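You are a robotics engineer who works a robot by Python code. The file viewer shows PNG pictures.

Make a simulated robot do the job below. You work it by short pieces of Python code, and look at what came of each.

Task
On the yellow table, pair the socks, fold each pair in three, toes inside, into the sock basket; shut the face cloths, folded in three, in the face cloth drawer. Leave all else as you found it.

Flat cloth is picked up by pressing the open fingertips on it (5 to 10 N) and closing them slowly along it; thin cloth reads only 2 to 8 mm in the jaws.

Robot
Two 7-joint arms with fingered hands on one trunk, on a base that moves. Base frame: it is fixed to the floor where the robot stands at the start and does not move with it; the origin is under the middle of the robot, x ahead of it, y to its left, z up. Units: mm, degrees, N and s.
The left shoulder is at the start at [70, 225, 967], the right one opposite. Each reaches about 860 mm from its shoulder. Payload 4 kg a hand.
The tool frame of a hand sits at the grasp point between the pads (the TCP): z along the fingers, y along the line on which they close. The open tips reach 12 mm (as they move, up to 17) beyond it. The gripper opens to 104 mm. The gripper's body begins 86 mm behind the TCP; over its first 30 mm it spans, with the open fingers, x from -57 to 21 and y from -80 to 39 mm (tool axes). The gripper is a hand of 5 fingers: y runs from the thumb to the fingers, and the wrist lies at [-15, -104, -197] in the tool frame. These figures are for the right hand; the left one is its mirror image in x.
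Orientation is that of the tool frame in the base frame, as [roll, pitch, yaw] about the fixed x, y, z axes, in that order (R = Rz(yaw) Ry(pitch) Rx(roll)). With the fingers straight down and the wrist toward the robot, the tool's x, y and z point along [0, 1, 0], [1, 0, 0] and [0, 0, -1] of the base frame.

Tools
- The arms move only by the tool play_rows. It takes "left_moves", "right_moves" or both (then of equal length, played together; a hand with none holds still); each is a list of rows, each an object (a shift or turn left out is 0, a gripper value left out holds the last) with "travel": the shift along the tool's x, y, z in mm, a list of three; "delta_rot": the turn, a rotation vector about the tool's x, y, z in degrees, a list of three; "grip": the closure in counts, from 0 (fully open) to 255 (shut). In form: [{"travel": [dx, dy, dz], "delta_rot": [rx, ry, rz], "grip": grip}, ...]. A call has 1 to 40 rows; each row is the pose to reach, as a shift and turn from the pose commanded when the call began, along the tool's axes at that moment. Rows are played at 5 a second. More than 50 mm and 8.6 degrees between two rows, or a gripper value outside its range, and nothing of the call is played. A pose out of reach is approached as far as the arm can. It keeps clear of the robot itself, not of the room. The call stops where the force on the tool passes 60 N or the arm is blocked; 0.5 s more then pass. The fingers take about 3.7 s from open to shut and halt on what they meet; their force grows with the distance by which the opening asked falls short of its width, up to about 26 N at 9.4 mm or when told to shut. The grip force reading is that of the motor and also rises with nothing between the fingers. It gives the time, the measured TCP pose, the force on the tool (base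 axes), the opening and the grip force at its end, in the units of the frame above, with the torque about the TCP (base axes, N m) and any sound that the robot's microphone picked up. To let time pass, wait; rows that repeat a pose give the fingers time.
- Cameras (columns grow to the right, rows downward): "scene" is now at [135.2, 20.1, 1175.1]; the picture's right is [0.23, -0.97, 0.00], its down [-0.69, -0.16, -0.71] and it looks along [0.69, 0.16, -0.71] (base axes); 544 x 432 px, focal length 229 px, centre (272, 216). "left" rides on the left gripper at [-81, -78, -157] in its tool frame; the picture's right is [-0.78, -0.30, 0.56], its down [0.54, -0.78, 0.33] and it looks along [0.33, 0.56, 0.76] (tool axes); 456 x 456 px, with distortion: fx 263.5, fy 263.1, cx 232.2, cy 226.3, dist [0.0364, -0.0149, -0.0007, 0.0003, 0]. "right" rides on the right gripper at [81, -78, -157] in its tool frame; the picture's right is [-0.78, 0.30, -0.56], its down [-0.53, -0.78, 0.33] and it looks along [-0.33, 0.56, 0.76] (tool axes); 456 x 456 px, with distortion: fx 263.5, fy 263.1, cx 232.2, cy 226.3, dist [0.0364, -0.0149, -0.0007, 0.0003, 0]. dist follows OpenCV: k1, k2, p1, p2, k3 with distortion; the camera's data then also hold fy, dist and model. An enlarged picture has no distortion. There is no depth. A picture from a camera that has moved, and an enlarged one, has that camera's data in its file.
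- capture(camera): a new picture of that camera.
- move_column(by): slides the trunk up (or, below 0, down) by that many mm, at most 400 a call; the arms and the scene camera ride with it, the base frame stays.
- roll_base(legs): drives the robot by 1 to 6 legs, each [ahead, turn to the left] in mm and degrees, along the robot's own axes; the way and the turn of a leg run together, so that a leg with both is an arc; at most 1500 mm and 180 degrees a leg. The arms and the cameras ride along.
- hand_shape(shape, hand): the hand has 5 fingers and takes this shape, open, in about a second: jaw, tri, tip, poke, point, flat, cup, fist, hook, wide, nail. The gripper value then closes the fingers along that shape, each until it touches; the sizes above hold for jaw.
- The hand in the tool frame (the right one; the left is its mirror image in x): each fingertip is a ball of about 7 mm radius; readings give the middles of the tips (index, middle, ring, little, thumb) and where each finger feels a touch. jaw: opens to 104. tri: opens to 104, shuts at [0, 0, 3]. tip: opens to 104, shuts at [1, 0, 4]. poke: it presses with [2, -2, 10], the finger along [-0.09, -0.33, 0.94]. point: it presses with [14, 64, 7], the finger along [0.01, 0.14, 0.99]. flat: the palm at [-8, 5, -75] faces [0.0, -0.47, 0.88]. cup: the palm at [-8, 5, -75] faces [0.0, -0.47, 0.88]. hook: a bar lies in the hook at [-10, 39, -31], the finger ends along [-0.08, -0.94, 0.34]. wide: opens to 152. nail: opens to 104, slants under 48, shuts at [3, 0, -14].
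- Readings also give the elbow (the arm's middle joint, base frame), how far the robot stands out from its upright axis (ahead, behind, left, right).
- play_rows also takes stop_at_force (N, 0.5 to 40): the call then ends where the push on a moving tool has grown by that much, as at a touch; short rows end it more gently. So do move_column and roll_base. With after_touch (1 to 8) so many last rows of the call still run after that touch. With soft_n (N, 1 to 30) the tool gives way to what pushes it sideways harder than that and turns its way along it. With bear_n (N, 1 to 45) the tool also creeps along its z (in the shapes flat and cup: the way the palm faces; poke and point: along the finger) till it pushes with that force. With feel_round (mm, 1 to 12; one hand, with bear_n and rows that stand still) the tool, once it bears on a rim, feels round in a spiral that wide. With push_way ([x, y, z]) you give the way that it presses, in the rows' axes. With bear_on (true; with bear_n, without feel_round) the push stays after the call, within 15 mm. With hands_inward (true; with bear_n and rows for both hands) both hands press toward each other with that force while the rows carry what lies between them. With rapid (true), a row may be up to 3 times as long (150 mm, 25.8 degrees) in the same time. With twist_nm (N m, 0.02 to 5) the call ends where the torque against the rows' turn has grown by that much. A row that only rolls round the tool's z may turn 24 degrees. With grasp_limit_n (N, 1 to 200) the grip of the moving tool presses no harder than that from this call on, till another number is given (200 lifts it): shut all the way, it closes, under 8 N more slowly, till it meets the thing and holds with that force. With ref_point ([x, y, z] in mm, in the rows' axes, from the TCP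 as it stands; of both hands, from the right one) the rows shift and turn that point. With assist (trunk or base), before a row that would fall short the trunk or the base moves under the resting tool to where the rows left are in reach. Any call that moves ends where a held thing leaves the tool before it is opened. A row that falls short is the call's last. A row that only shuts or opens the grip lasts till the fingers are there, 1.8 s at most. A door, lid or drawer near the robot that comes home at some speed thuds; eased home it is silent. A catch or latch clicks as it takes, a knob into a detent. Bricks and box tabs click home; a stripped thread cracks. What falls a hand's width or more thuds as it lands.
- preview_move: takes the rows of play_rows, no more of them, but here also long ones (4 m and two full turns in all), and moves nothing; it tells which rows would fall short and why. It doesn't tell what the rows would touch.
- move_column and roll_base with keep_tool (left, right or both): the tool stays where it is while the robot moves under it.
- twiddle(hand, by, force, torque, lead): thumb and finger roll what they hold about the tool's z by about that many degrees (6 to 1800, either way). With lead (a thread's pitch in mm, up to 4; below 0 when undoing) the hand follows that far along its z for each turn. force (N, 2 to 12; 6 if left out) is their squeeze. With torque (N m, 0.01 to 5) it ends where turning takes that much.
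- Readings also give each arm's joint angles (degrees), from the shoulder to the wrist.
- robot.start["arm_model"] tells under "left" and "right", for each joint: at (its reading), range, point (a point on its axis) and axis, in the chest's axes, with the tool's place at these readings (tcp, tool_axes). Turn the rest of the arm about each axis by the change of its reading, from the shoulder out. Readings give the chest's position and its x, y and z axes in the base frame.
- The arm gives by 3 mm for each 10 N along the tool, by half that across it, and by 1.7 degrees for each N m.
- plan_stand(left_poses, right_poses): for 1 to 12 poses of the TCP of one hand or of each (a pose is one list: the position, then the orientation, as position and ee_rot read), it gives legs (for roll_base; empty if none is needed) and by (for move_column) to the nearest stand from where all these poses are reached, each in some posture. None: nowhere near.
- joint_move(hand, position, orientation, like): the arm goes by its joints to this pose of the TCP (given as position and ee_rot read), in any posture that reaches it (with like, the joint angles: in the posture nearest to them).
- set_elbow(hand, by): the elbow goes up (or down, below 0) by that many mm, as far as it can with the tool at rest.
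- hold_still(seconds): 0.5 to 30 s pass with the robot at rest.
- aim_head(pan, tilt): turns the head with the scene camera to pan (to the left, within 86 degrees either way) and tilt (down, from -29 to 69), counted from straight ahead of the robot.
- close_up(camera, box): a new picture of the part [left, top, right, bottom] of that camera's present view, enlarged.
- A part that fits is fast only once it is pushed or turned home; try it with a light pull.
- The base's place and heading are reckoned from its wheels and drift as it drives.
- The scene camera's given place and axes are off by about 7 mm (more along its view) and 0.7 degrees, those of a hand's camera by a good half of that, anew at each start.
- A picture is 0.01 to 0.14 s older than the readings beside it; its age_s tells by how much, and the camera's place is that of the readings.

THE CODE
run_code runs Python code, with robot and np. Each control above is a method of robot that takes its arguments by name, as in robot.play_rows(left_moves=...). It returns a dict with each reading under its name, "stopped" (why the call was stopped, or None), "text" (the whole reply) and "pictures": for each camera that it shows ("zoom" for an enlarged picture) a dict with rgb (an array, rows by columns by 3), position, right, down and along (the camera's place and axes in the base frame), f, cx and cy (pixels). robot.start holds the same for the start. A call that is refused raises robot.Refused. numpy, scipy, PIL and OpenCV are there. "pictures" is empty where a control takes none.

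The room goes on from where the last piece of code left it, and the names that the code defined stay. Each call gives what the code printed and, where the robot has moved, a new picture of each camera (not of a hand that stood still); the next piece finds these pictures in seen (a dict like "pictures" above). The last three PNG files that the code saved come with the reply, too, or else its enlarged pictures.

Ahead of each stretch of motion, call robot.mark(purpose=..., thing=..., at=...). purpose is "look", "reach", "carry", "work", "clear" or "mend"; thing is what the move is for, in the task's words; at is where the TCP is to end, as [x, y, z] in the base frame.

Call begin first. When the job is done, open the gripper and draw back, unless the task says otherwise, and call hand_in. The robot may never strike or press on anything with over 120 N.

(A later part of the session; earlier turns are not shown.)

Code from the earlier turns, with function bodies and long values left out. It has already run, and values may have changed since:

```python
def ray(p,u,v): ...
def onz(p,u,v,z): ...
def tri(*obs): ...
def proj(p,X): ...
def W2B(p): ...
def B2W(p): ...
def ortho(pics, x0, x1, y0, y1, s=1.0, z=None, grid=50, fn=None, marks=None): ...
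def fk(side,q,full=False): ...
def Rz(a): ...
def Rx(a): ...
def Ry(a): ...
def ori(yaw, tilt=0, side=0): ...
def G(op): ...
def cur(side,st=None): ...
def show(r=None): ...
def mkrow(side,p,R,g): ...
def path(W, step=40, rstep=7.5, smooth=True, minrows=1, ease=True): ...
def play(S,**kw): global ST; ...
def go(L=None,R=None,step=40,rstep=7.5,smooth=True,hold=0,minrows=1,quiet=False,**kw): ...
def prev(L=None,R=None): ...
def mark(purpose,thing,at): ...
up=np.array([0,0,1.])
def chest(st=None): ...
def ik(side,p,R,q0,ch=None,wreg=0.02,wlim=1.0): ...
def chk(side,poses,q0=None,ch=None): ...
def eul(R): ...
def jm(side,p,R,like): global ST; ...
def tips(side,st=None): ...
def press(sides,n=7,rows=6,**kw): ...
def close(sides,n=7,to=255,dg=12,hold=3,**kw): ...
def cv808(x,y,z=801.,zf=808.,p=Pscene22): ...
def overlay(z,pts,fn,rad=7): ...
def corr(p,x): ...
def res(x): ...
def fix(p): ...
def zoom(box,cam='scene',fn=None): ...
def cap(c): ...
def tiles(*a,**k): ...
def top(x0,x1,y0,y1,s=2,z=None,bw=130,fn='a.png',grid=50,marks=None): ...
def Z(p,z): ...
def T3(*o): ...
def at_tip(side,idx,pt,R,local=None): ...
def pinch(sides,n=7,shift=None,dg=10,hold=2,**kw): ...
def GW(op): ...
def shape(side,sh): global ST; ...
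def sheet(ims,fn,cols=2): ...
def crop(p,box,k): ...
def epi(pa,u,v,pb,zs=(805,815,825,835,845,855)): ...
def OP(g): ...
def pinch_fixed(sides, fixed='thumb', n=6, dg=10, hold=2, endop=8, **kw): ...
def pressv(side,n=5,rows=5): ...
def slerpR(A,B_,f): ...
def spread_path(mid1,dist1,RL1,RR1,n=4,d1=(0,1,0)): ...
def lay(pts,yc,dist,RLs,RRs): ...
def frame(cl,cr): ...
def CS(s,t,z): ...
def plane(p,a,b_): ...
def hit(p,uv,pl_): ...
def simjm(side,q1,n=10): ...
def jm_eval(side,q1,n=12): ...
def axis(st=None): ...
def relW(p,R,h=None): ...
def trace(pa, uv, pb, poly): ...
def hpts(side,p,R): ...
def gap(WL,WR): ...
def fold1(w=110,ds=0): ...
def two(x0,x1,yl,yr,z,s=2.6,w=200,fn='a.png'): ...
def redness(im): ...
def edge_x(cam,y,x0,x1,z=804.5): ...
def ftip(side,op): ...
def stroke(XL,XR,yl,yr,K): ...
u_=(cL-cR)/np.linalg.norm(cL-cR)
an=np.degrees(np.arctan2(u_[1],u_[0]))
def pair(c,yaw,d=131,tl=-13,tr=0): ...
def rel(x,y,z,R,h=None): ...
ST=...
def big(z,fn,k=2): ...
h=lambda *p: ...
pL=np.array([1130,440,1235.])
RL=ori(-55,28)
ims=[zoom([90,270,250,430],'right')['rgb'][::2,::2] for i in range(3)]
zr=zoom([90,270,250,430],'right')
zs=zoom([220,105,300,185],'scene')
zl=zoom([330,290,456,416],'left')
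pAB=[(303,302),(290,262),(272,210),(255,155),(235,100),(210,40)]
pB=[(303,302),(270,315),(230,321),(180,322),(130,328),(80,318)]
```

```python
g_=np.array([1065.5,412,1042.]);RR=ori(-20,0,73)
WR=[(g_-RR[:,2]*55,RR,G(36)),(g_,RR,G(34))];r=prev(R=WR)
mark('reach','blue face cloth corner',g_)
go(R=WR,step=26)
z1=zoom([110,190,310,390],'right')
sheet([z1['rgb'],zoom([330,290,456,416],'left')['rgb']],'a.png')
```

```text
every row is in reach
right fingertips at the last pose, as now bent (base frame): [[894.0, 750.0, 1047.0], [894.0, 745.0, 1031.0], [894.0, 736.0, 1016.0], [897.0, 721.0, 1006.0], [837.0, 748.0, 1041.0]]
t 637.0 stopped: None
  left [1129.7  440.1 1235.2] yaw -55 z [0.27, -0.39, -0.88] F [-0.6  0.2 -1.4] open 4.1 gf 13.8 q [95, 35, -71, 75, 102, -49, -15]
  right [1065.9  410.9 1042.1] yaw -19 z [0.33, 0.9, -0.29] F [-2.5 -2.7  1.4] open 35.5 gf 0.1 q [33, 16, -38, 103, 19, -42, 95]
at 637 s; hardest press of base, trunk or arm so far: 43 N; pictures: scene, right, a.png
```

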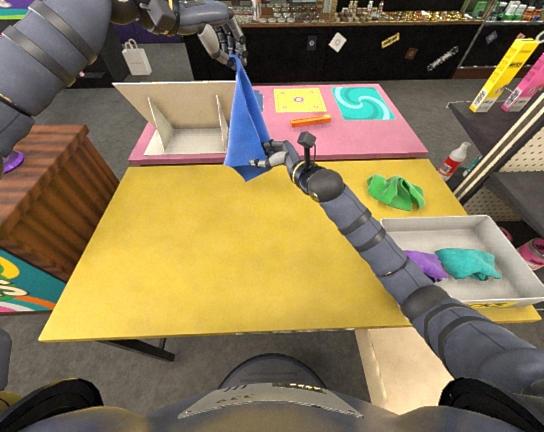

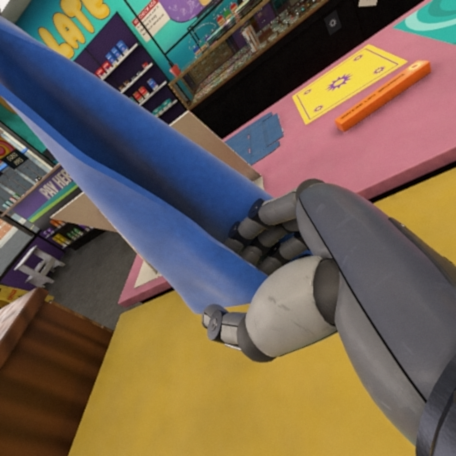

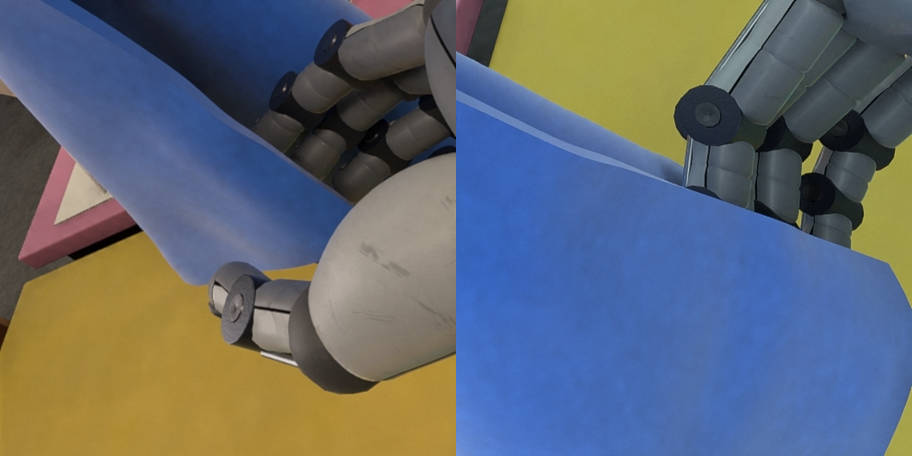

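```python
close(['right'],n=0,grasp_limit_n=14,dg=14,hold=1)
d0=np.linalg.norm(cur('left')[0]-cur('right')[0]);print('dist',d0)
a_,h_=axis();YR=35
mid,_=rel(614,YR,1090,np.eye(3));RL1,RR1=ori(h_-6,28),ori(h_+6,28)
WL,WR=spread_path(mid,216,RL1,RR1,d1=Rz(h_)@[0,1,0])
gap(WL,WR);r=prev(WL,WR)
if 'every row' in r['text'] and ST['right_opening']>3:
    mark('work','blue face cloth',mid)
    r=go(L=WL,R=WR,step=30,hold=2)
    a=cap('scene');u=proj(a,W2B(mid-[0,0,130]))[0][0]
    zs=zoom([int(u[0]-85),int(u[1]-75),int(u[0]+85),int(u[1]+60)],'scene');big(zs,'a.png')
```

```text
t 642.1 stopped: None
  left [1129.6  440.2 1235.1] yaw -55 z [0.27, -0.39, -0.88] F [-0.7  0.  -1.5] open 4.1 gf 13.8 q [95, 35, -71, 75, 102, -49, -15]
  right [1066.2  411.2 1042. ] yaw -20 z [0.34, 0.9, -0.29] F [-2.5 -2.3  1.6] open 7.3 gf 13.9 q [33, 16, -38, 103, 19, -42, 95]
dist 205.30360444960516
gap,dist [(172, 207), (173, 207), (174, 208), (171, 209), (159, 209), (144, 211), (127, 211), (109, 213), (88, 213), (66, 214), (45, 215), (35, 216)]
every row is in reach
left fingertips at the last pose, as now bent (base frame): [[842.0, 838.0, 1091.0], [837.0, 855.0, 1091.0], [829.0, 871.0, 1092.0], [822.0, 885.0, 1104.0], [827.0, 839.0, 1086.0]]
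right fingertips at the last pose, as now bent (base frame): [[901.0, 645.0, 1092.0], [905.0, 628.0, 1093.0], [910.0, 612.0, 1094.0], [911.0, 597.0, 1105.0], [889.0, 633.0, 1087.0]]
t 645.3 stopped: None
  left [1065.8  514.7 1090.4] yaw -9 z [0.47, -0.07, -0.88] F [ 1.2 -0.4  0.9] open 4.1 gf 13.7 q [84, 48, -83, 118, 26, -68, 74]
  right [1054.4  298.7 1091.1] yaw 3 z [0.47, 0.02, -0.88] F [-0.6 -0.7 -1.1] open 5.6 gf 14.0 q [63, 30, -58, 114, 17, -83, 58]
at 646 s; hardest press of base, trunk or arm so far: 43 N; pictures: scene, right, left, a.png
```

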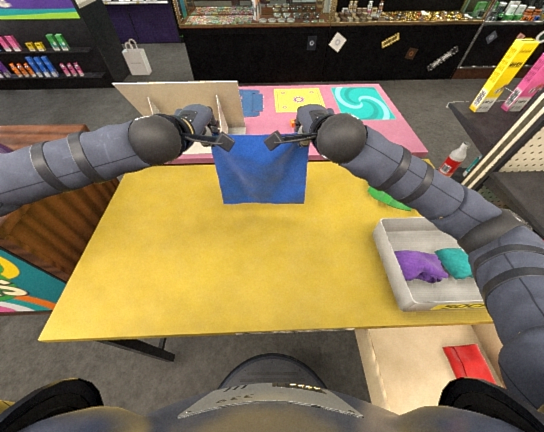

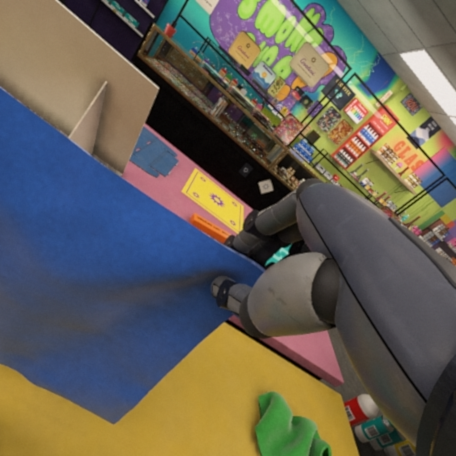

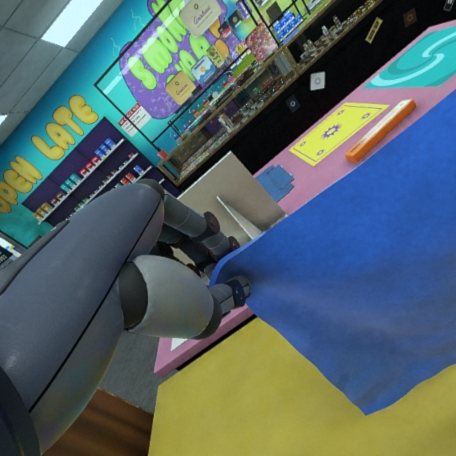

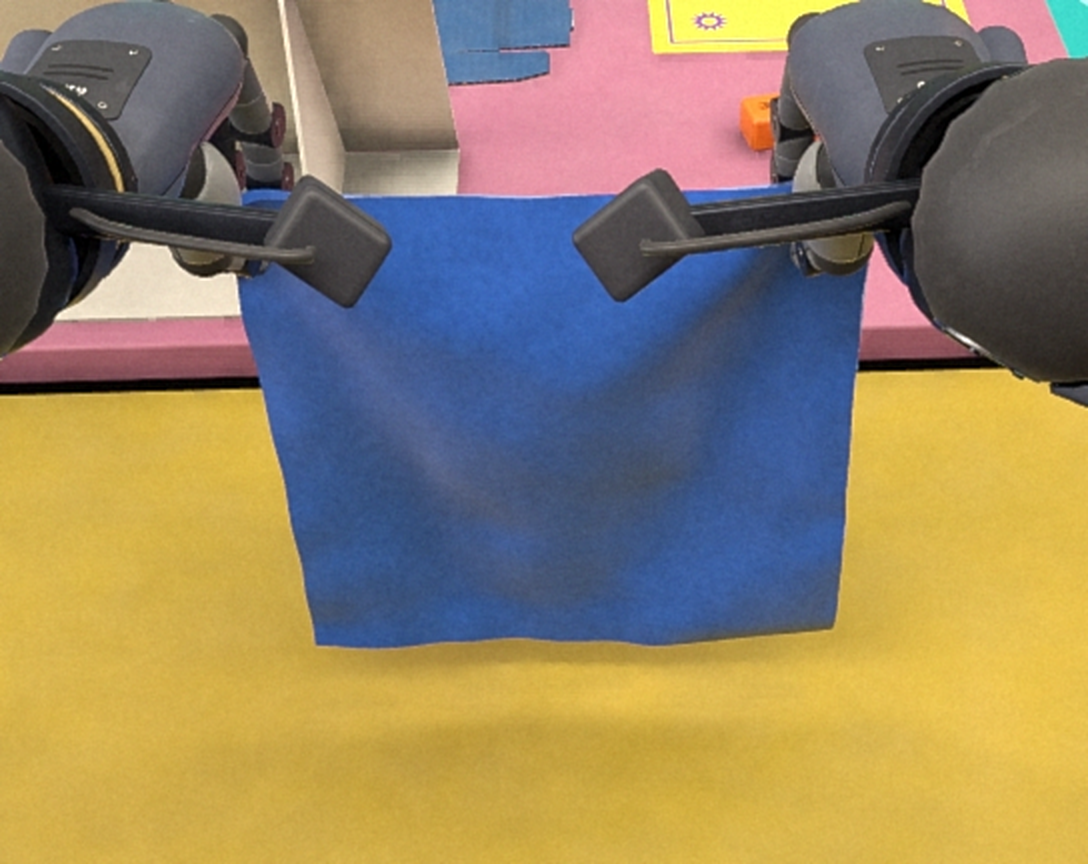

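```python
def layrel(dist,YR=35):
    a_,h_=axis();pts=[(637,1062),(610,1030),(550,978),(485,920),(430,870),(388,840)];WL=[];WR=[]
    for i,(x,z) in enumerate(pts):
        f=(i+1)/len(pts)
        WL.append(rel(x,YR+dist/2,z,ori(-6+2*f,28+2*f)));WR.append(rel(x,YR-dist/2,z,ori(6-2*f,28+2*f)))
    return WL,WR
WL,WR=layrel(216);gap(WL,WR);r=prev(WL,WR)
if 'every row' in r['text']:
    mark('work','blue face cloth',(WL[-1][0]+WR[-1][0])/2)
    r=go(L=WL,R=WR,step=28)
    T=top(780,1140,230,590,s=2.4,fn='a.png',z=804)
```

```text
gap,dist [(34, 216), (32, 216), (31, 216), (30, 216), (30, 216), (29, 216), (28, 216), (27, 216), (27, 216), (25, 216), (25, 216)]
every row is in reach
left fingertips at the last pose, as now bent (base frame): [[625.0, 772.0, 842.0], [619.0, 789.0, 842.0], [610.0, 804.0, 842.0], [603.0, 818.0, 854.0], [610.0, 773.0, 836.0]]
right fingertips at the last pose, as now bent (base frame): [[685.0, 580.0, 841.0], [688.0, 563.0, 841.0], [691.0, 546.0, 842.0], [691.0, 531.0, 853.0], [673.0, 570.0, 835.0]]
t 650.6 stopped: None
  left [837.5 524.9 841.3] yaw -7 z [0.49, -0.06, -0.87] F [-0.7  0.   0.4] open 4.1 gf 14.2 q [42, 51, -106, 133, -38, -85, 102]
  right [828.1 310.3 839.7] yaw 1 z [0.5, 0.01, -0.87] F [-1.8 -0.8  2. ] open 5.5 gf 13.7 q [22, 37, -85, 128, -41, -85, 85]
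at 651 s; hardest press of base, trunk or arm so far: 43 N; pictures: scene, right, left, a.png
```

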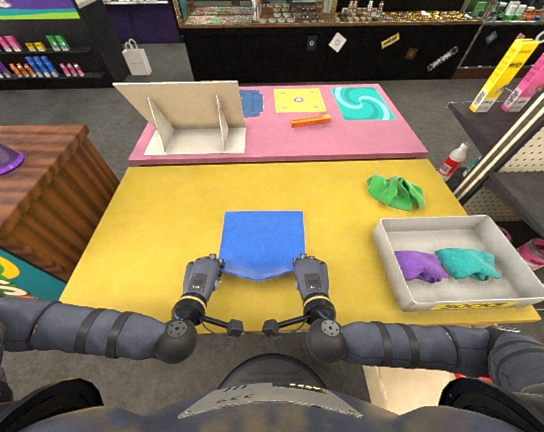

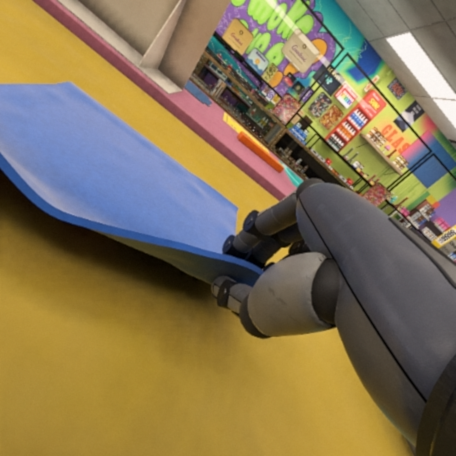

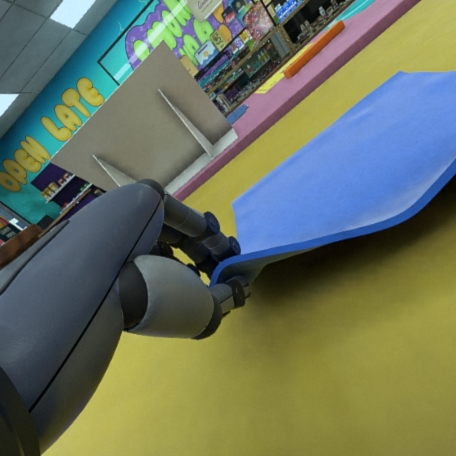

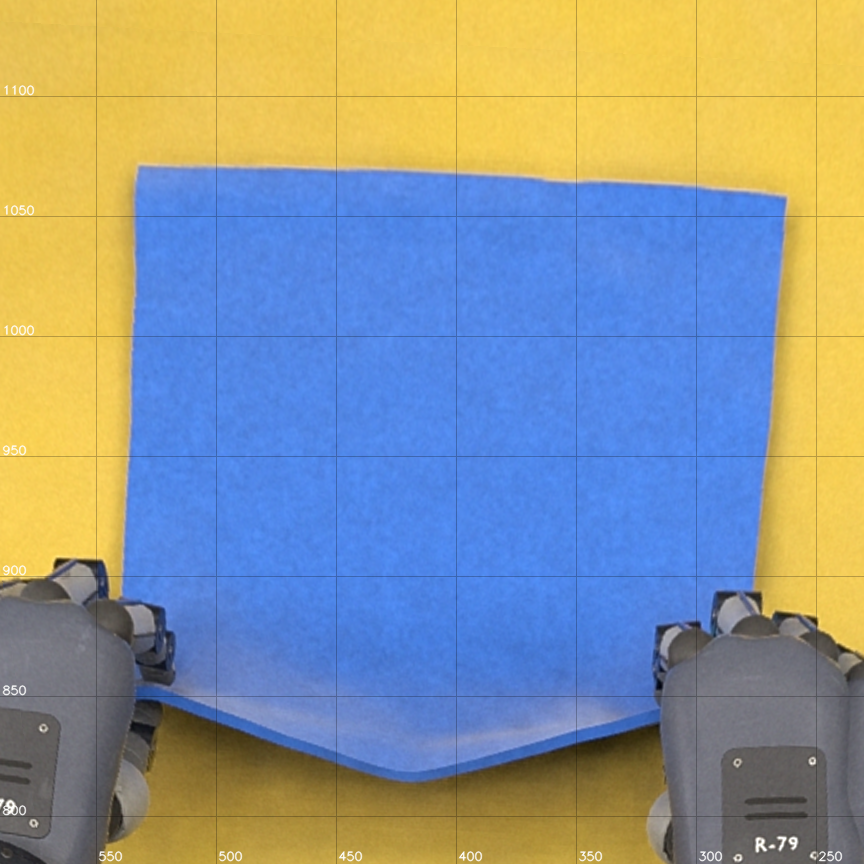

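```python
Pf,e1,e2,ang=frame((1071,533),(1059,263));print(Pf,ang)
pl,_=cur('left');pr,_=cur('right');m=(pl+pr)/2;print((Pf-m)@e1,(m-Pf)@e2)
Pf=Pf+e2*((m-Pf)@e2)
WL,WR=fold1(w=112.5,ds=12);gap(WL,WR)
r=prev(L=WL,R=WR)
if 'every row' in r['text']:
    mark('work','blue face cloth',CS(131,0,836))
    go(L=WL,R=WR,step=16,rstep=5.5,hold=1)
    T=top(780,1140,230,590,s=2.4,z=806,fn='a.png')
```

```text
[1065.  398.    0.] -2.5448043798130957
232.85671306607992 9.257536013419315
gap,dist [(29, 217), (40, 221), (50, 224), (57, 225), (55, 225), (53, 225), (50, 225), (48, 225), (46, 225), (45, 225)]
every row is in reach
left fingertips at the last pose, as now bent (base frame): [[717.0, 805.0, 827.0], [711.0, 822.0, 828.0], [704.0, 838.0, 831.0], [707.0, 856.0, 838.0], [704.0, 807.0, 836.0]]
right fingertips at the last pose, as now bent (base frame): [[780.0, 604.0, 827.0], [783.0, 587.0, 828.0], [788.0, 571.0, 830.0], [799.0, 559.0, 838.0], [770.0, 595.0, 838.0]]
t 654.7 stopped: None
  left [940.1 526.3 835.3] yaw -2 z [-0.53, -0.06, -0.85] F [ 0.5  1.6 -1.9] open 4.2 gf 13.9 q [70, 40, -90, 94, 72, -71, 57]
  right [930.  301.3 835.8] yaw -3 z [-0.52, 0.1, -0.85] F [ 0.7  0.8 -0.1] open 3.2 gf 13.8 q [49, 25, -59, 91, 52, -92, 53]
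at 655 s; hardest press of base, trunk or arm so far: 43 N; pictures: scene, right, left, a.png
```

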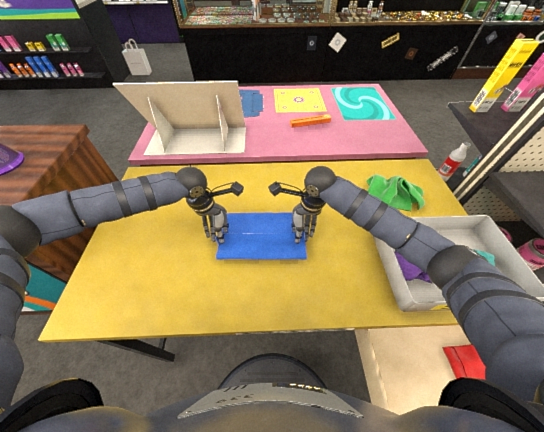

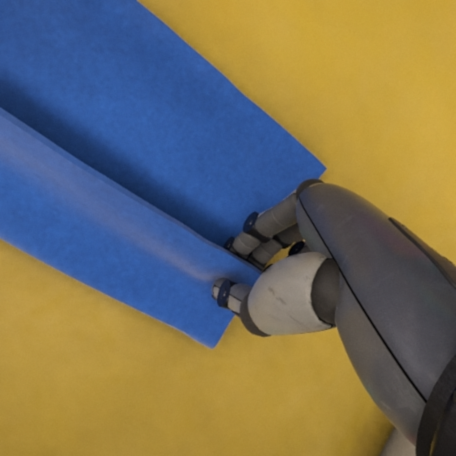

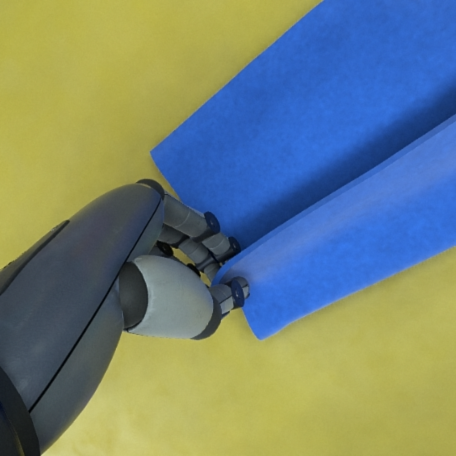

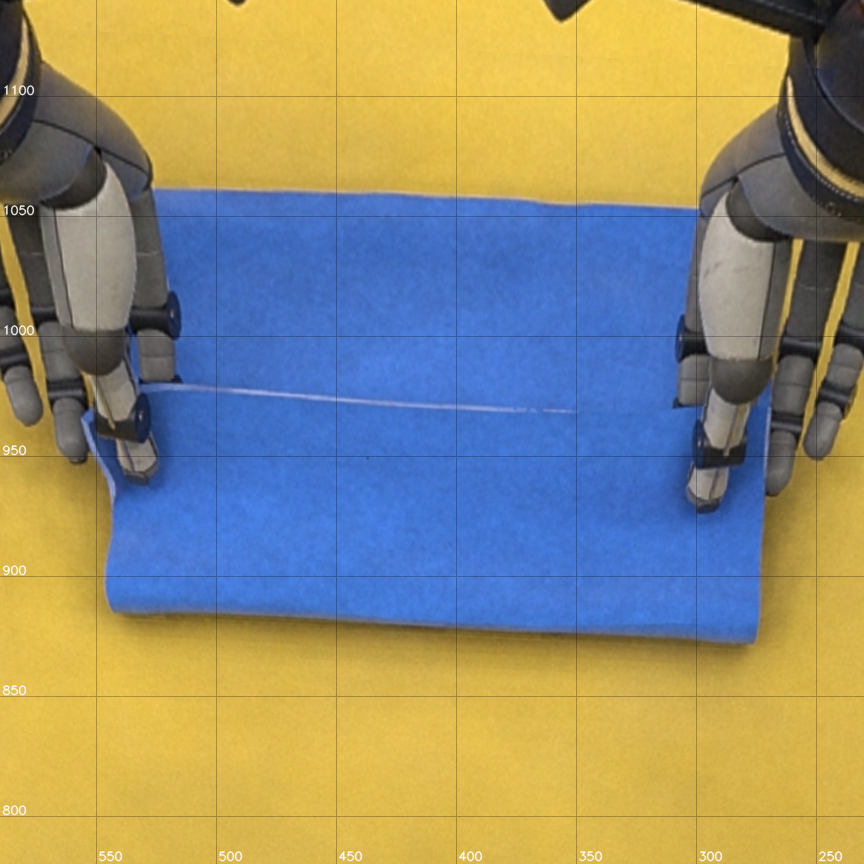

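```python
pl,Rl=cur('left');pr,Rr=cur('right');g=G(40)
Pf,e1,e2,ang=frame((1062,540),(1051,270))
pl=pl-10*e1;pr=pr-10*e1
RL=ori(ang,1.5,-3);RR=ori(ang,1.5,3)
mark('reach','blue face cloth far edge',CS(31,0,816))
WL=[(pl,Rl,255),(pl+16*e1+2*up,Rl,G(28)),(pl+42*e1+28*up,ori(ang,-14,-4),g),(CS(48,108,858),ori(ang,-2,-3),g),(CS(31,108,840),RL,g)]
WR=[(pr,Rr,255),(pr+16*e1+2*up,Rr,G(28)),(pr+42*e1+28*up,ori(ang,-14,4),g),(CS(48,-108,858),ori(ang,-2,3),g),(CS(31,-108,840),RR,g)]
gap(WL,WR)
go(L=WL,R=WR,step=16,rstep=6)
two(860,1100,490,320,804.5)
for s_ in ('left','right'):
    t=tips(s_);print(s_,t[[0,1,4]],[edge_x(s_,y,1035,1063 if s_=='right' else 1070) for y in t[:2,1]])
```

```text
gap,dist [(46, 225), (46, 225), (46, 225), (46, 225), (46, 225), (45, 225), (41, 225), (37, 225), (29, 221), (21, 216), (21, 216)]
t 658.0 stopped: None
  left [1029.4  513.6  839.1] yaw -3 z [0.02, -0.05, -1.0] F [-0.5 -0.1  0.2] open 40.0 gf 0.0 q [67, 40, -92, 99, 32, -60, 78]
  right [1020.9  298.4  839.4] yaw -2 z [0.02, 0.05, -1.0] F [-0.5  0.1 -0.2] open 38.9 gf 0.0 q [46, 26, -64, 96, 20, -74, 62]
left [[1055.8  506.6  835.8]
 [1056.5  523.2  835.1]
 [1001.4  514.2  834.9]] [np.float64(1063.0), np.float64(1063.0)]
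right [[1048.   302.6  835.6]
 [1047.3  287.   835.1]
 [ 992.6  298.2  835.5]] [np.float64(1052.5), np.float64(1050.5)]
at 658 s; hardest press of base, trunk or arm so far: 43 N; pictures: scene, right, left, a.png
```

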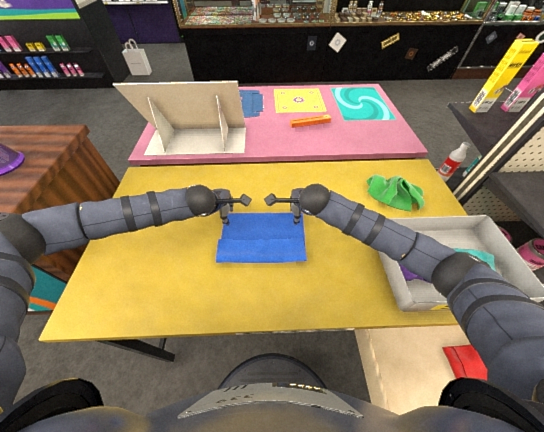

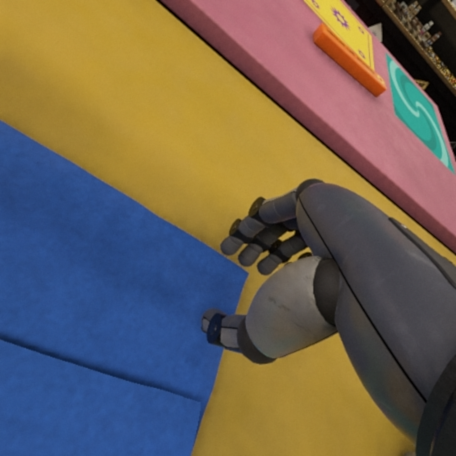

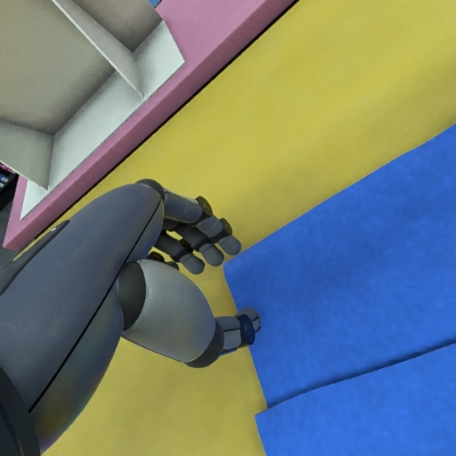

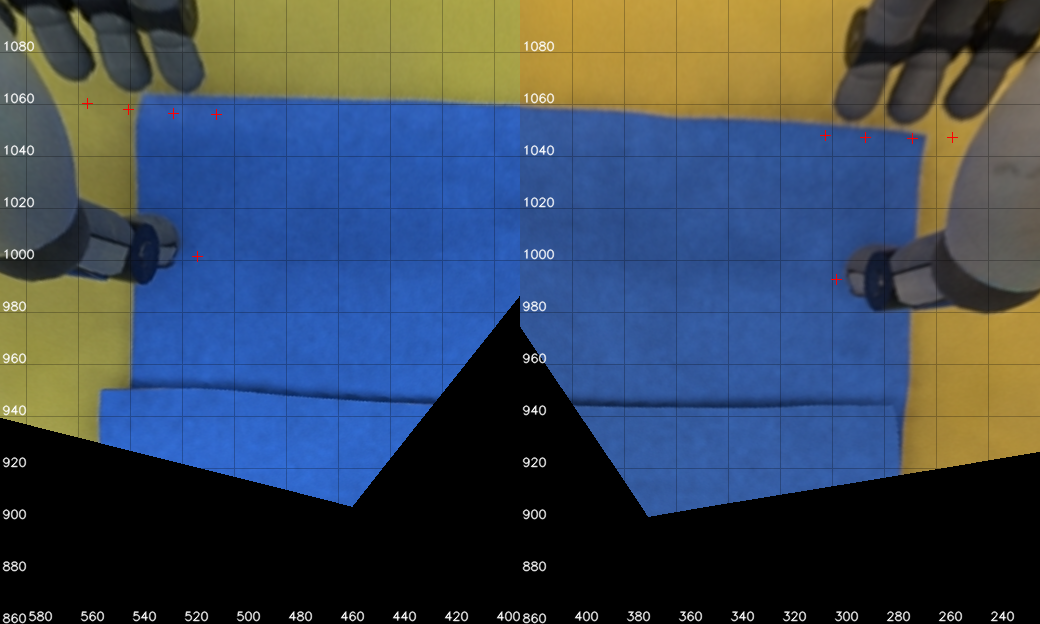

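```python
g=G(42);pL=np.array([1030,511,818.]);pR=np.array([1018.5,295,818.])
go(L=[(pL,RL,g)],R=[(pR,RR,g)],step=12,quiet=True)
r=press(['left','right'],n=8,rows=4);print(tips('left')[[0,1,4]],tips('right')[[0,1,4]])
r=pinch(['left','right'],n=8,grasp_limit_n=16,hold=1)
sheet([zoom([170,200,310,340],'left')['rgb'],zoom([150,200,290,340],'right')['rgb']],'a.png')
T=top(820,1120,230,590,s=2,z=807,fn='c.png',marks=np.vstack([tips('left')[[0,4]],tips('right')[[0,4]]]))
```

```text
t 660.1 stopped: None
  left [1030.2  511.   814.7] yaw -3 z [0.03, -0.05, -1.0] F [0.1 1.9 8.2] open 41.2 gf 0.0 q [65, 38, -94, 96, 29, -58, 80]
  right [1018.6  295.   815.2] yaw -2 z [0.03, 0.05, -1.0] F [-1.  -0.3  6.7] open 41.8 gf 0.1 q [45, 27, -66, 94, 18, -70, 63]
[[1058.1  503.4  811.4]
 [1058.9  521.   811.6]
 [1002.2  511.6  810.3]] [[1046.4  300.5  812.4]
 [1046.4  282.5  812.1]
 [ 989.9  295.8  811.8]]
t 663.8 stopped: None
  left [1030.5  510.2  812.3] yaw -3 z [0.03, -0.05, -1.0] F [ 0.2 -0.3  8.5] open 16.1 gf 15.7 q [65, 38, -94, 96, 28, -58, 80]
  right [1020.   296.6  813.8] yaw -2 z [0.04, 0.05, -1.0] F [0.8 1.  9. ] open 10.5 gf 15.4 q [44, 27, -66, 93, 18, -69, 63]
at 664 s; hardest press of base, trunk or arm so far: 43 N; pictures: scene, right, left, a.png, c.png
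```

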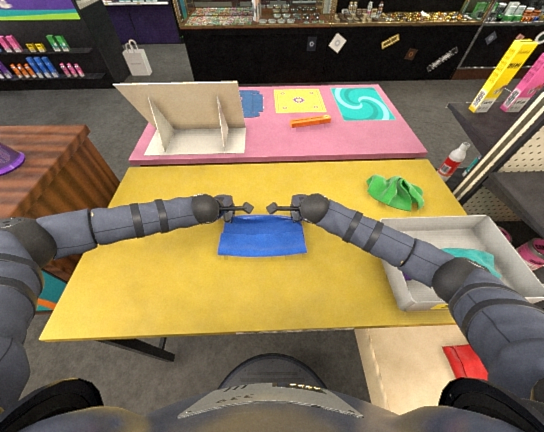

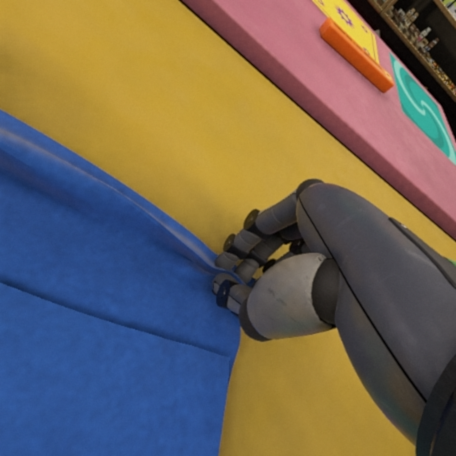

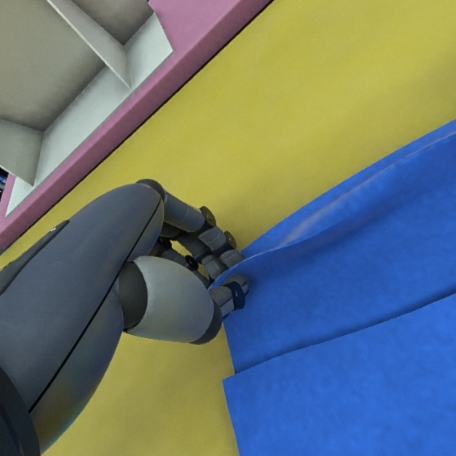

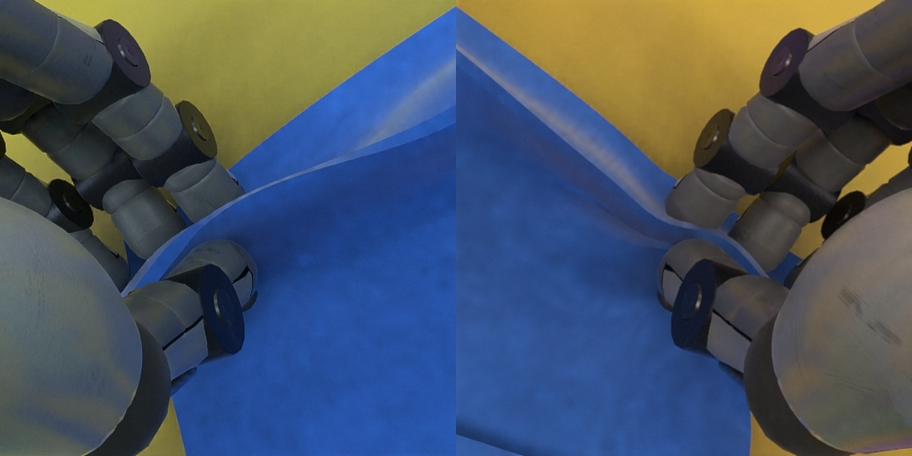

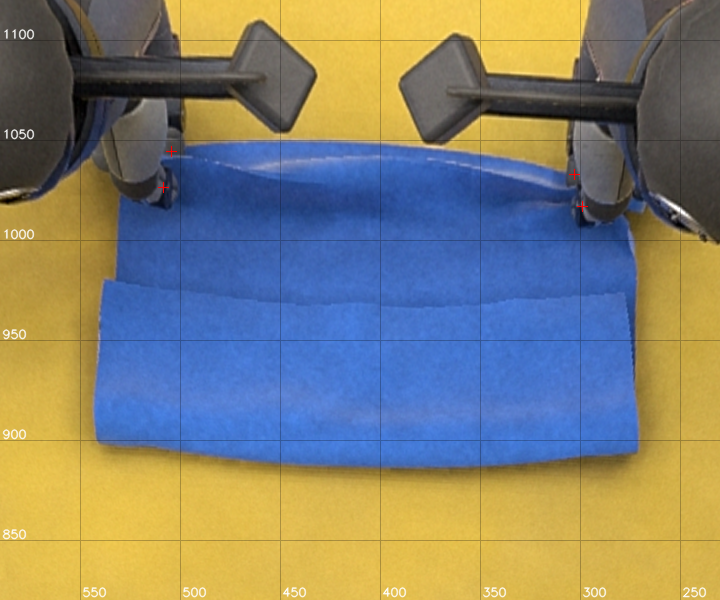

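```python
def fold2(XL,XR,dy=0):
    pl,Rl=cur('left');pr,Rr=cur('right')
    K=[(44,842,8),(16,866,20),(-13,863,32),(-32,848,40)];sl=np.tan(np.radians(ang))
    WL=[((XL+d,pl[1]+1+dy*(i+1)/4+sl*(XL+d-pl[0]),z),ori(ang-2,t,-3)) for i,(d,z,t) in enumerate(K)]
    WR=[((XR+d,pr[1]-1+dy*(i+1)/4+sl*(XR+d-pr[0]),z),ori(ang+2,t,3)) for i,(d,z,t) in enumerate(K)]
    return WL,WR
WL,WR=fold2(976,969,dy=1);gap(WL,WR);r=prev(L=WL,R=WR)
if 'every row' in r['text']:
    mark('work','blue face cloth',(np.array(WL[-1][0])+WR[-1][0])/2)
    go(L=WL,R=WR,step=14,rstep=5)
    sheet([zoom([150,150,410,410],'left')['rgb'],zoom([50,150,310,410],'right')['rgb']],'a.png')
    T=top(800,1100,230,590,s=2,z=812,fn='c.png')
```

```text
gap,dist [(24, 215), (28, 216), (29, 216), (30, 216), (31, 216), (32, 216), (32, 216)]
every row is in reach
left fingertips at the last pose, as now bent (base frame): [[730.0, 801.0, 850.0], [727.0, 817.0, 850.0], [718.0, 832.0, 849.0], [708.0, 846.0, 859.0], [714.0, 800.0, 841.0]]
right fingertips at the last pose, as now bent (base frame): [[791.0, 605.0, 847.0], [796.0, 589.0, 847.0], [798.0, 572.0, 846.0], [797.0, 556.0, 856.0], [778.0, 597.0, 840.0]]
t 666.5 stopped: None
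  left [943.7 516.4 843.8] yaw -6 z [0.63, -0.1, -0.77] F [1.  0.7 2.4] open 9.7 gf 16.6 q [44, 47, -98, 118, -40, -74, 108]
  right [936.2 299.6 842.7] yaw 1 z [0.63, 0.04, -0.78] F [-1.4  0.6 -0.5] open 6.6 gf 16.2 q [24, 36, -73, 114, -43, -67, 89]
at 667 s; hardest press of base, trunk or arm so far: 43 N; pictures: scene, right, left, a.png, c.png
```

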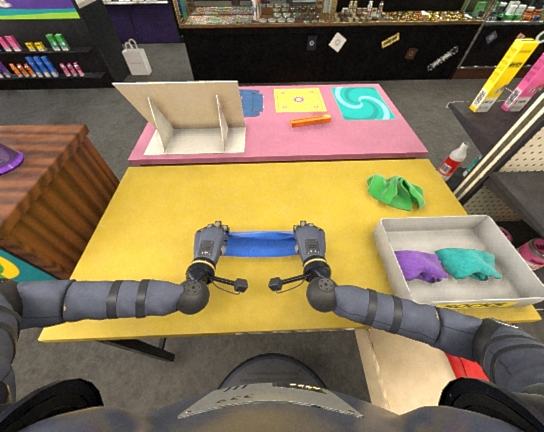

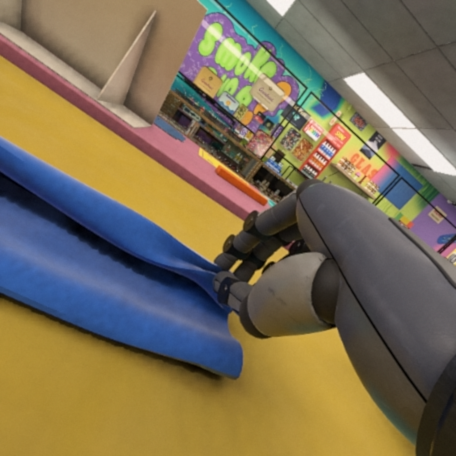

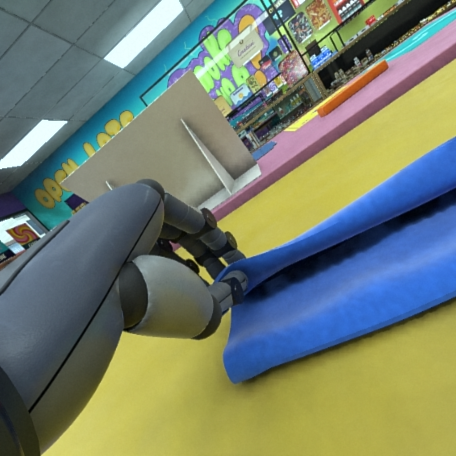

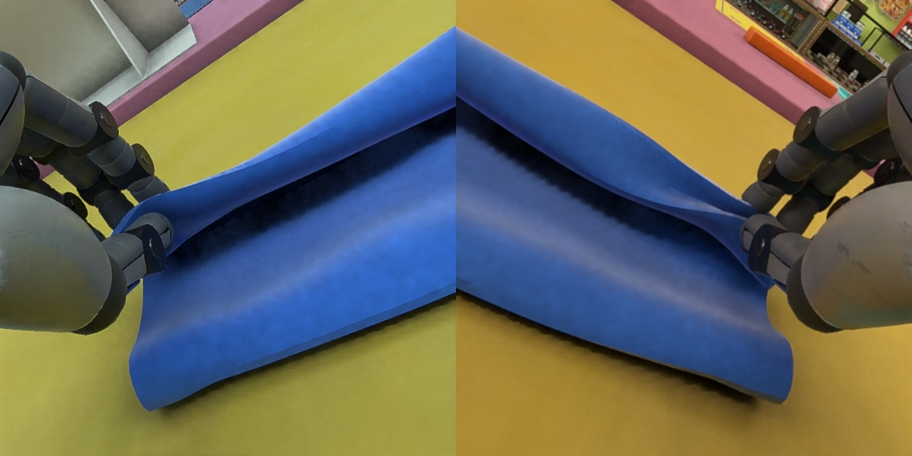

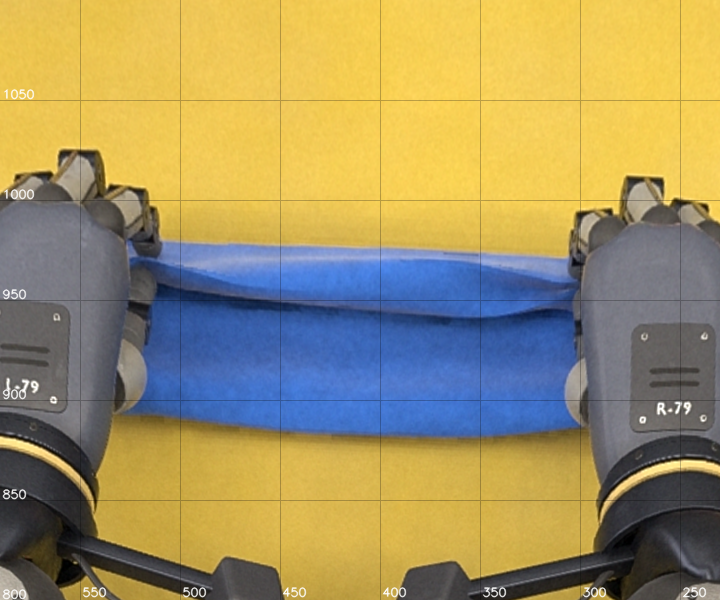

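```python
def stroke2(K):
    tl,tr=tips('left')[1],tips('right')[1];WL=[];WR=[];d1=Rz(ang)@[1,0,0]
    for d,z,t,o in K:
        Rl=ori(ang-1,t,-3);Rr=ori(ang+1,t,3)
        WL.append((at_tip('left',1,Z(tl+d*d1+[0,1,0],z),Rl,ftip('left',o)),Rl,G(o)));WR.append((at_tip('right',1,Z(tr+d*d1-[0,1,0],z),Rr,ftip('right',o)),Rr,G(o)))
    return WL,WR
K=[(5,842,22,18),(0,836,0,34),(-24,831,-6,42),(-52,829,-6,48),(-58,850,-3,54),(-40,880,0,58)]
WL,WR=stroke2(K);gap(WL,WR);r=prev(L=WL,R=WR)
if 'every row' in r['text']:
    mark('work','blue face cloth',(np.array(WL[3][0])+WR[3][0])/2)
    go(L=WL,R=WR,step=13,rstep=6,hold=1)
    sheet([zoom([150,100,410,360],'left')['rgb'],zoom([50,100,310,360],'right')['rgb']],'a.png')
    two(840,1020,480,330,814,s=2.6,w=200,fn='c.png')
```

```text
gap,dist [(32, 217), (31, 218), (30, 219), (29, 219), (28, 220), (28, 220), (27, 220), (27, 220), (27, 220), (27, 220), (27, 220), (28, 220)]
every row is in reach
left fingertips at the last pose, as now bent (base frame): [[672.0, 783.0, 880.0], [665.0, 799.0, 879.0], [656.0, 814.0, 882.0], [653.0, 829.0, 894.0], [654.0, 783.0, 884.0]]
right fingertips at the last pose, as now bent (base frame): [[729.0, 584.0, 879.0], [732.0, 567.0, 879.0], [733.0, 550.0, 882.0], [740.0, 535.0, 893.0], [715.0, 575.0, 884.0]]
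t 670.4 stopped: None
  left [880.7 520.4 884.2] yaw -3 z [0.0, -0.05, -1.0] F [-0.1 -0.7 -1.6] open 56.2 gf 0.2 q [62, 51, -90, 132, 25, -79, 88]
  right [870.3 299.8 884.5] yaw -1 z [0.0, 0.06, -1.0] F [-1.1 -0.5 -0.9] open 56.9 gf 0.0 q [36, 34, -63, 129, 16, -94, 70]
at 670 s; hardest press of base, trunk or arm so far: 43 N; pictures: scene, right, left, a.png, c.png
```

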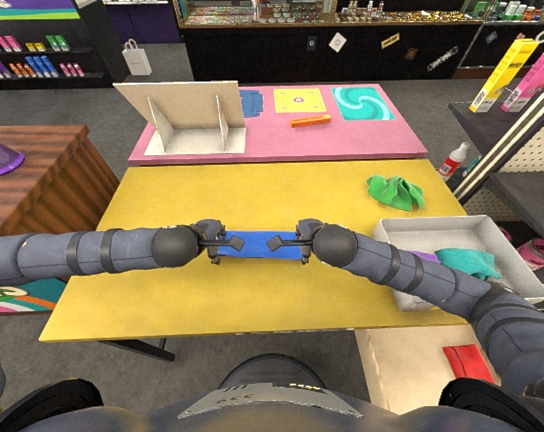

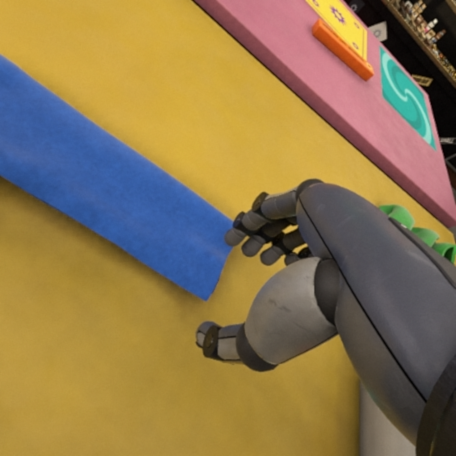

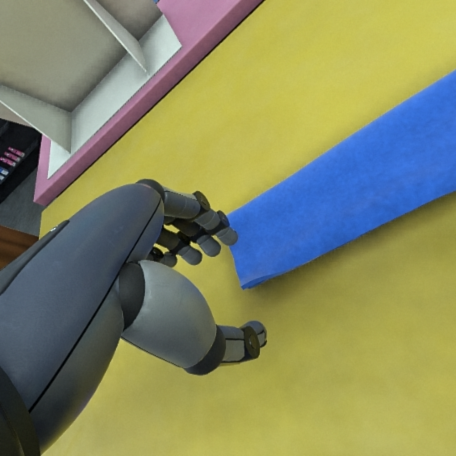

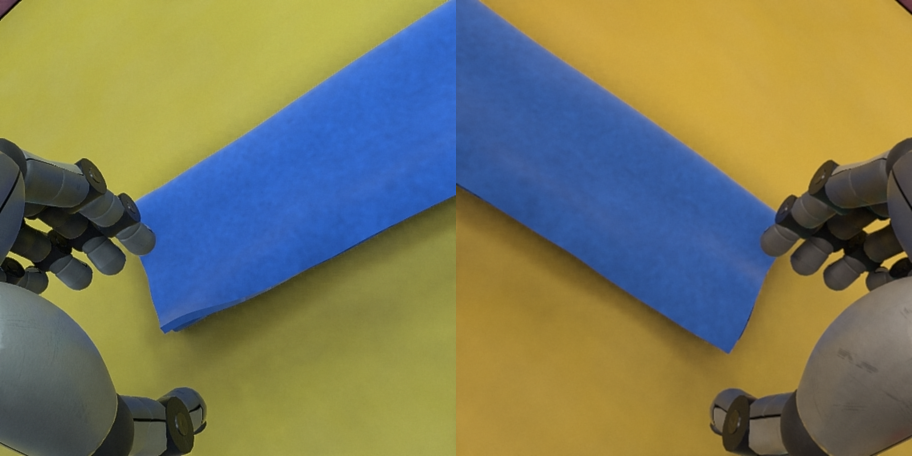

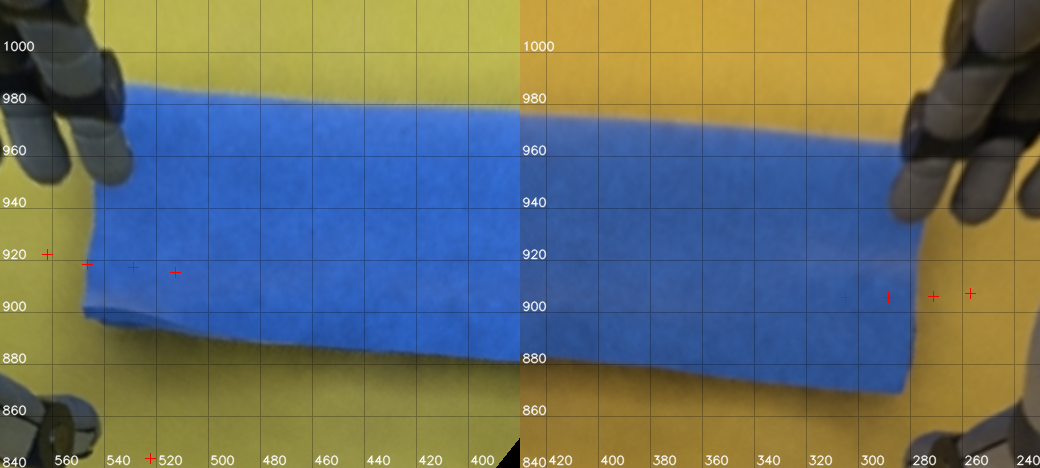

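```python
def ends(cL,cR,op=65,inn=50,z=850):
    global u_,an,RL,RR,g
    cL=np.array([*cL,0.]);cR=np.array([*cR,0.]);u_=(cL-cR)/np.linalg.norm(cL-cR);an=np.degrees(np.arctan2(u_[1],u_[0]))
    g=G(op);RL=ori(an-180,1.5);RR=ori(an,1.5)
    pL=Z(cL-inn*u_,z);pR=Z(cR+inn*u_,z);pl,Rl=cur('left');pr,Rr=cur('right')
    WL=[(Z((pl+pL)/2,880)+[10,10,0],slerpR(Rl,RL,.55),g),(pL,RL,g)];WR=[(Z((pr+pR)/2,880)+[10,-10,0],slerpR(Rr,RR,.55),g),(pR,RR,g)]
    return WL,WR
WL,WR=ends((936,541),(911,272));gap(WL,WR);r=prev(L=WL,R=WR)
if 'every row' in r['text']:
    mark('reach','folded blue face cloth',(WL[-1][0]+WR[-1][0])/2)
    go(L=WL,R=WR,step=30,rstep=8)
    two(850,1010,500,310,814,s=3,w=160)
    print(tips('left')[[0,1,2,4]],tips('right')[[0,1,2,4]])
```

```text
gap,dist [(38, 221), (58, 221), (80, 220), (103, 219), (127, 219), (152, 217), (159, 216), (155, 215), (147, 211), (137, 204), (125, 196), (112, 186), (97, 176), (90, 170)]
every row is in reach
left fingertips at the last pose, as now bent (base frame): [[716.0, 739.0, 847.0], [733.0, 742.0, 847.0], [749.0, 746.0, 851.0], [764.0, 748.0, 863.0], [704.0, 810.0, 846.0]]
right fingertips at the last pose, as now bent (base frame): [[740.0, 643.0, 846.0], [756.0, 648.0, 846.0], [773.0, 652.0, 850.0], [786.0, 657.0, 863.0], [763.0, 574.0, 846.0]]
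t 673.5 stopped: None
  left [931.7 490.7 850.2] yaw -96 z [-0.01, -0.03, -1.0] F [-0.3 -0.9 -1.7] open 62.7 gf 0.1 q [74, 44, -98, 94, 111, -46, -59]
  right [914.9 322.4 849.9] yaw 84 z [0.01, 0.03, -1.0] F [-0.5 -0.5  1.4] open 64.4 gf 0.0 q [54, 38, -72, 98, 85, -56, -39]
[[921.5 452.5 846.8]
 [939.2 450.5 847.1]
 [955.4 447.1 851.5]
 [936.2 530.3 846. ]] [[912.5 361.5 846.7]
 [929.2 360.3 847.2]
 [947.  359.6 851.3]
 [911.5 282.5 845.5]]
at 673 s; hardest press of base, trunk or arm so far: 43 N; pictures: scene, right, left, a.png
```

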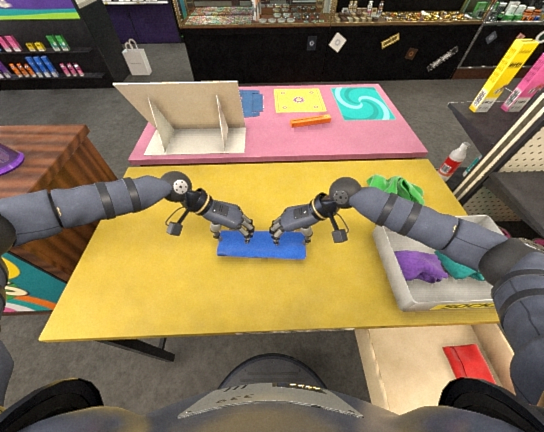

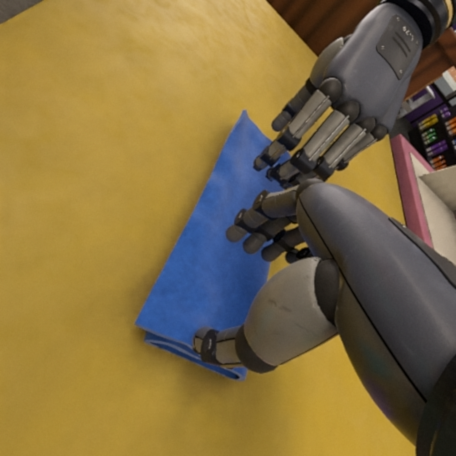

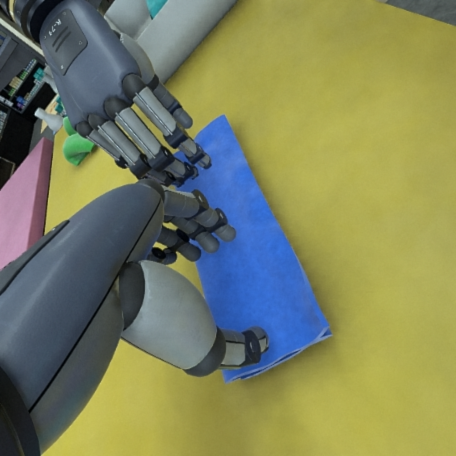

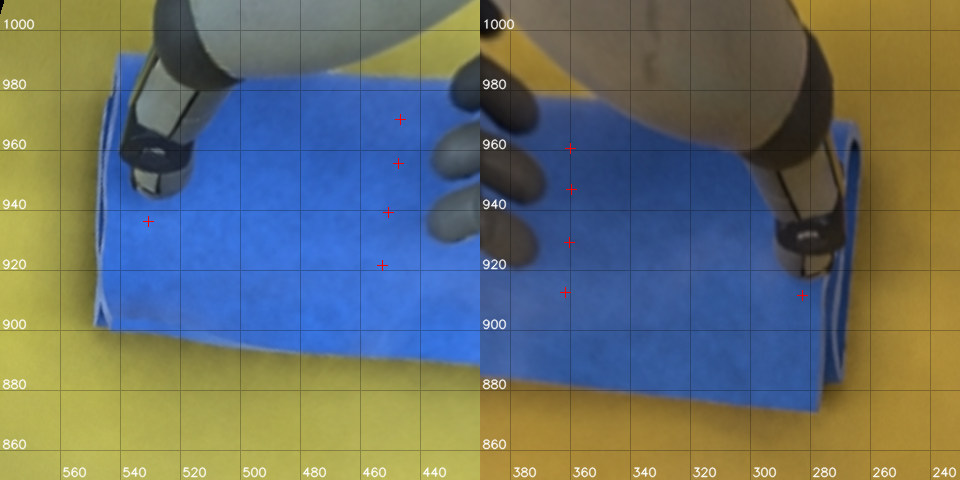

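```python
pL=np.array([936,493,828.]);pR=np.array([919.5,324.5,828.])
go(L=[(pL,RL,g)],R=[(pR,RR,g)],step=12,quiet=True)
r=press(['left','right'],n=8,rows=6)
r=pinch_fixed(['left','right'],fixed='fingers',n=8,endop=19,grasp_limit_n=16,hold=1)
sheet([zoom([150,180,370,400],'left')['rgb'],zoom([90,180,310,400],'right')['rgb']],'a.png')
```

```text
t 676.0 stopped: None
  left [935.6 492.3 819.7] yaw -95 z [0.0, -0.02, -1.0] F [0.6 0.8 8.3] open 66.7 gf 0.1 q [72, 43, -99, 90, 111, -44, -62]
  right [919.5 324.6 819.8] yaw 85 z [0.0, 0.02, -1.0] F [-1.1 -0.5  6.9] open 64.6 gf 0.0 q [52, 36, -73, 93, 85, -54, -43]
t 679.9 stopped: None
  left [933.2 469.  818.5] yaw -95 z [-0.0, -0.03, -1.0] F [0.4 2.6 8.4] open 20.8 gf 15.9 q [71, 40, -99, 90, 110, -43, -59]
  right [921.4 347.  819.2] yaw 85 z [0.0, 0.02, -1.0] F [-0.7 -2.2  7.9] open 19.7 gf 16.0 q [53, 32, -74, 92, 83, -54, -40]
at 680 s; hardest press of base, trunk or arm so far: 43 N; pictures: scene, right, left, a.png
```

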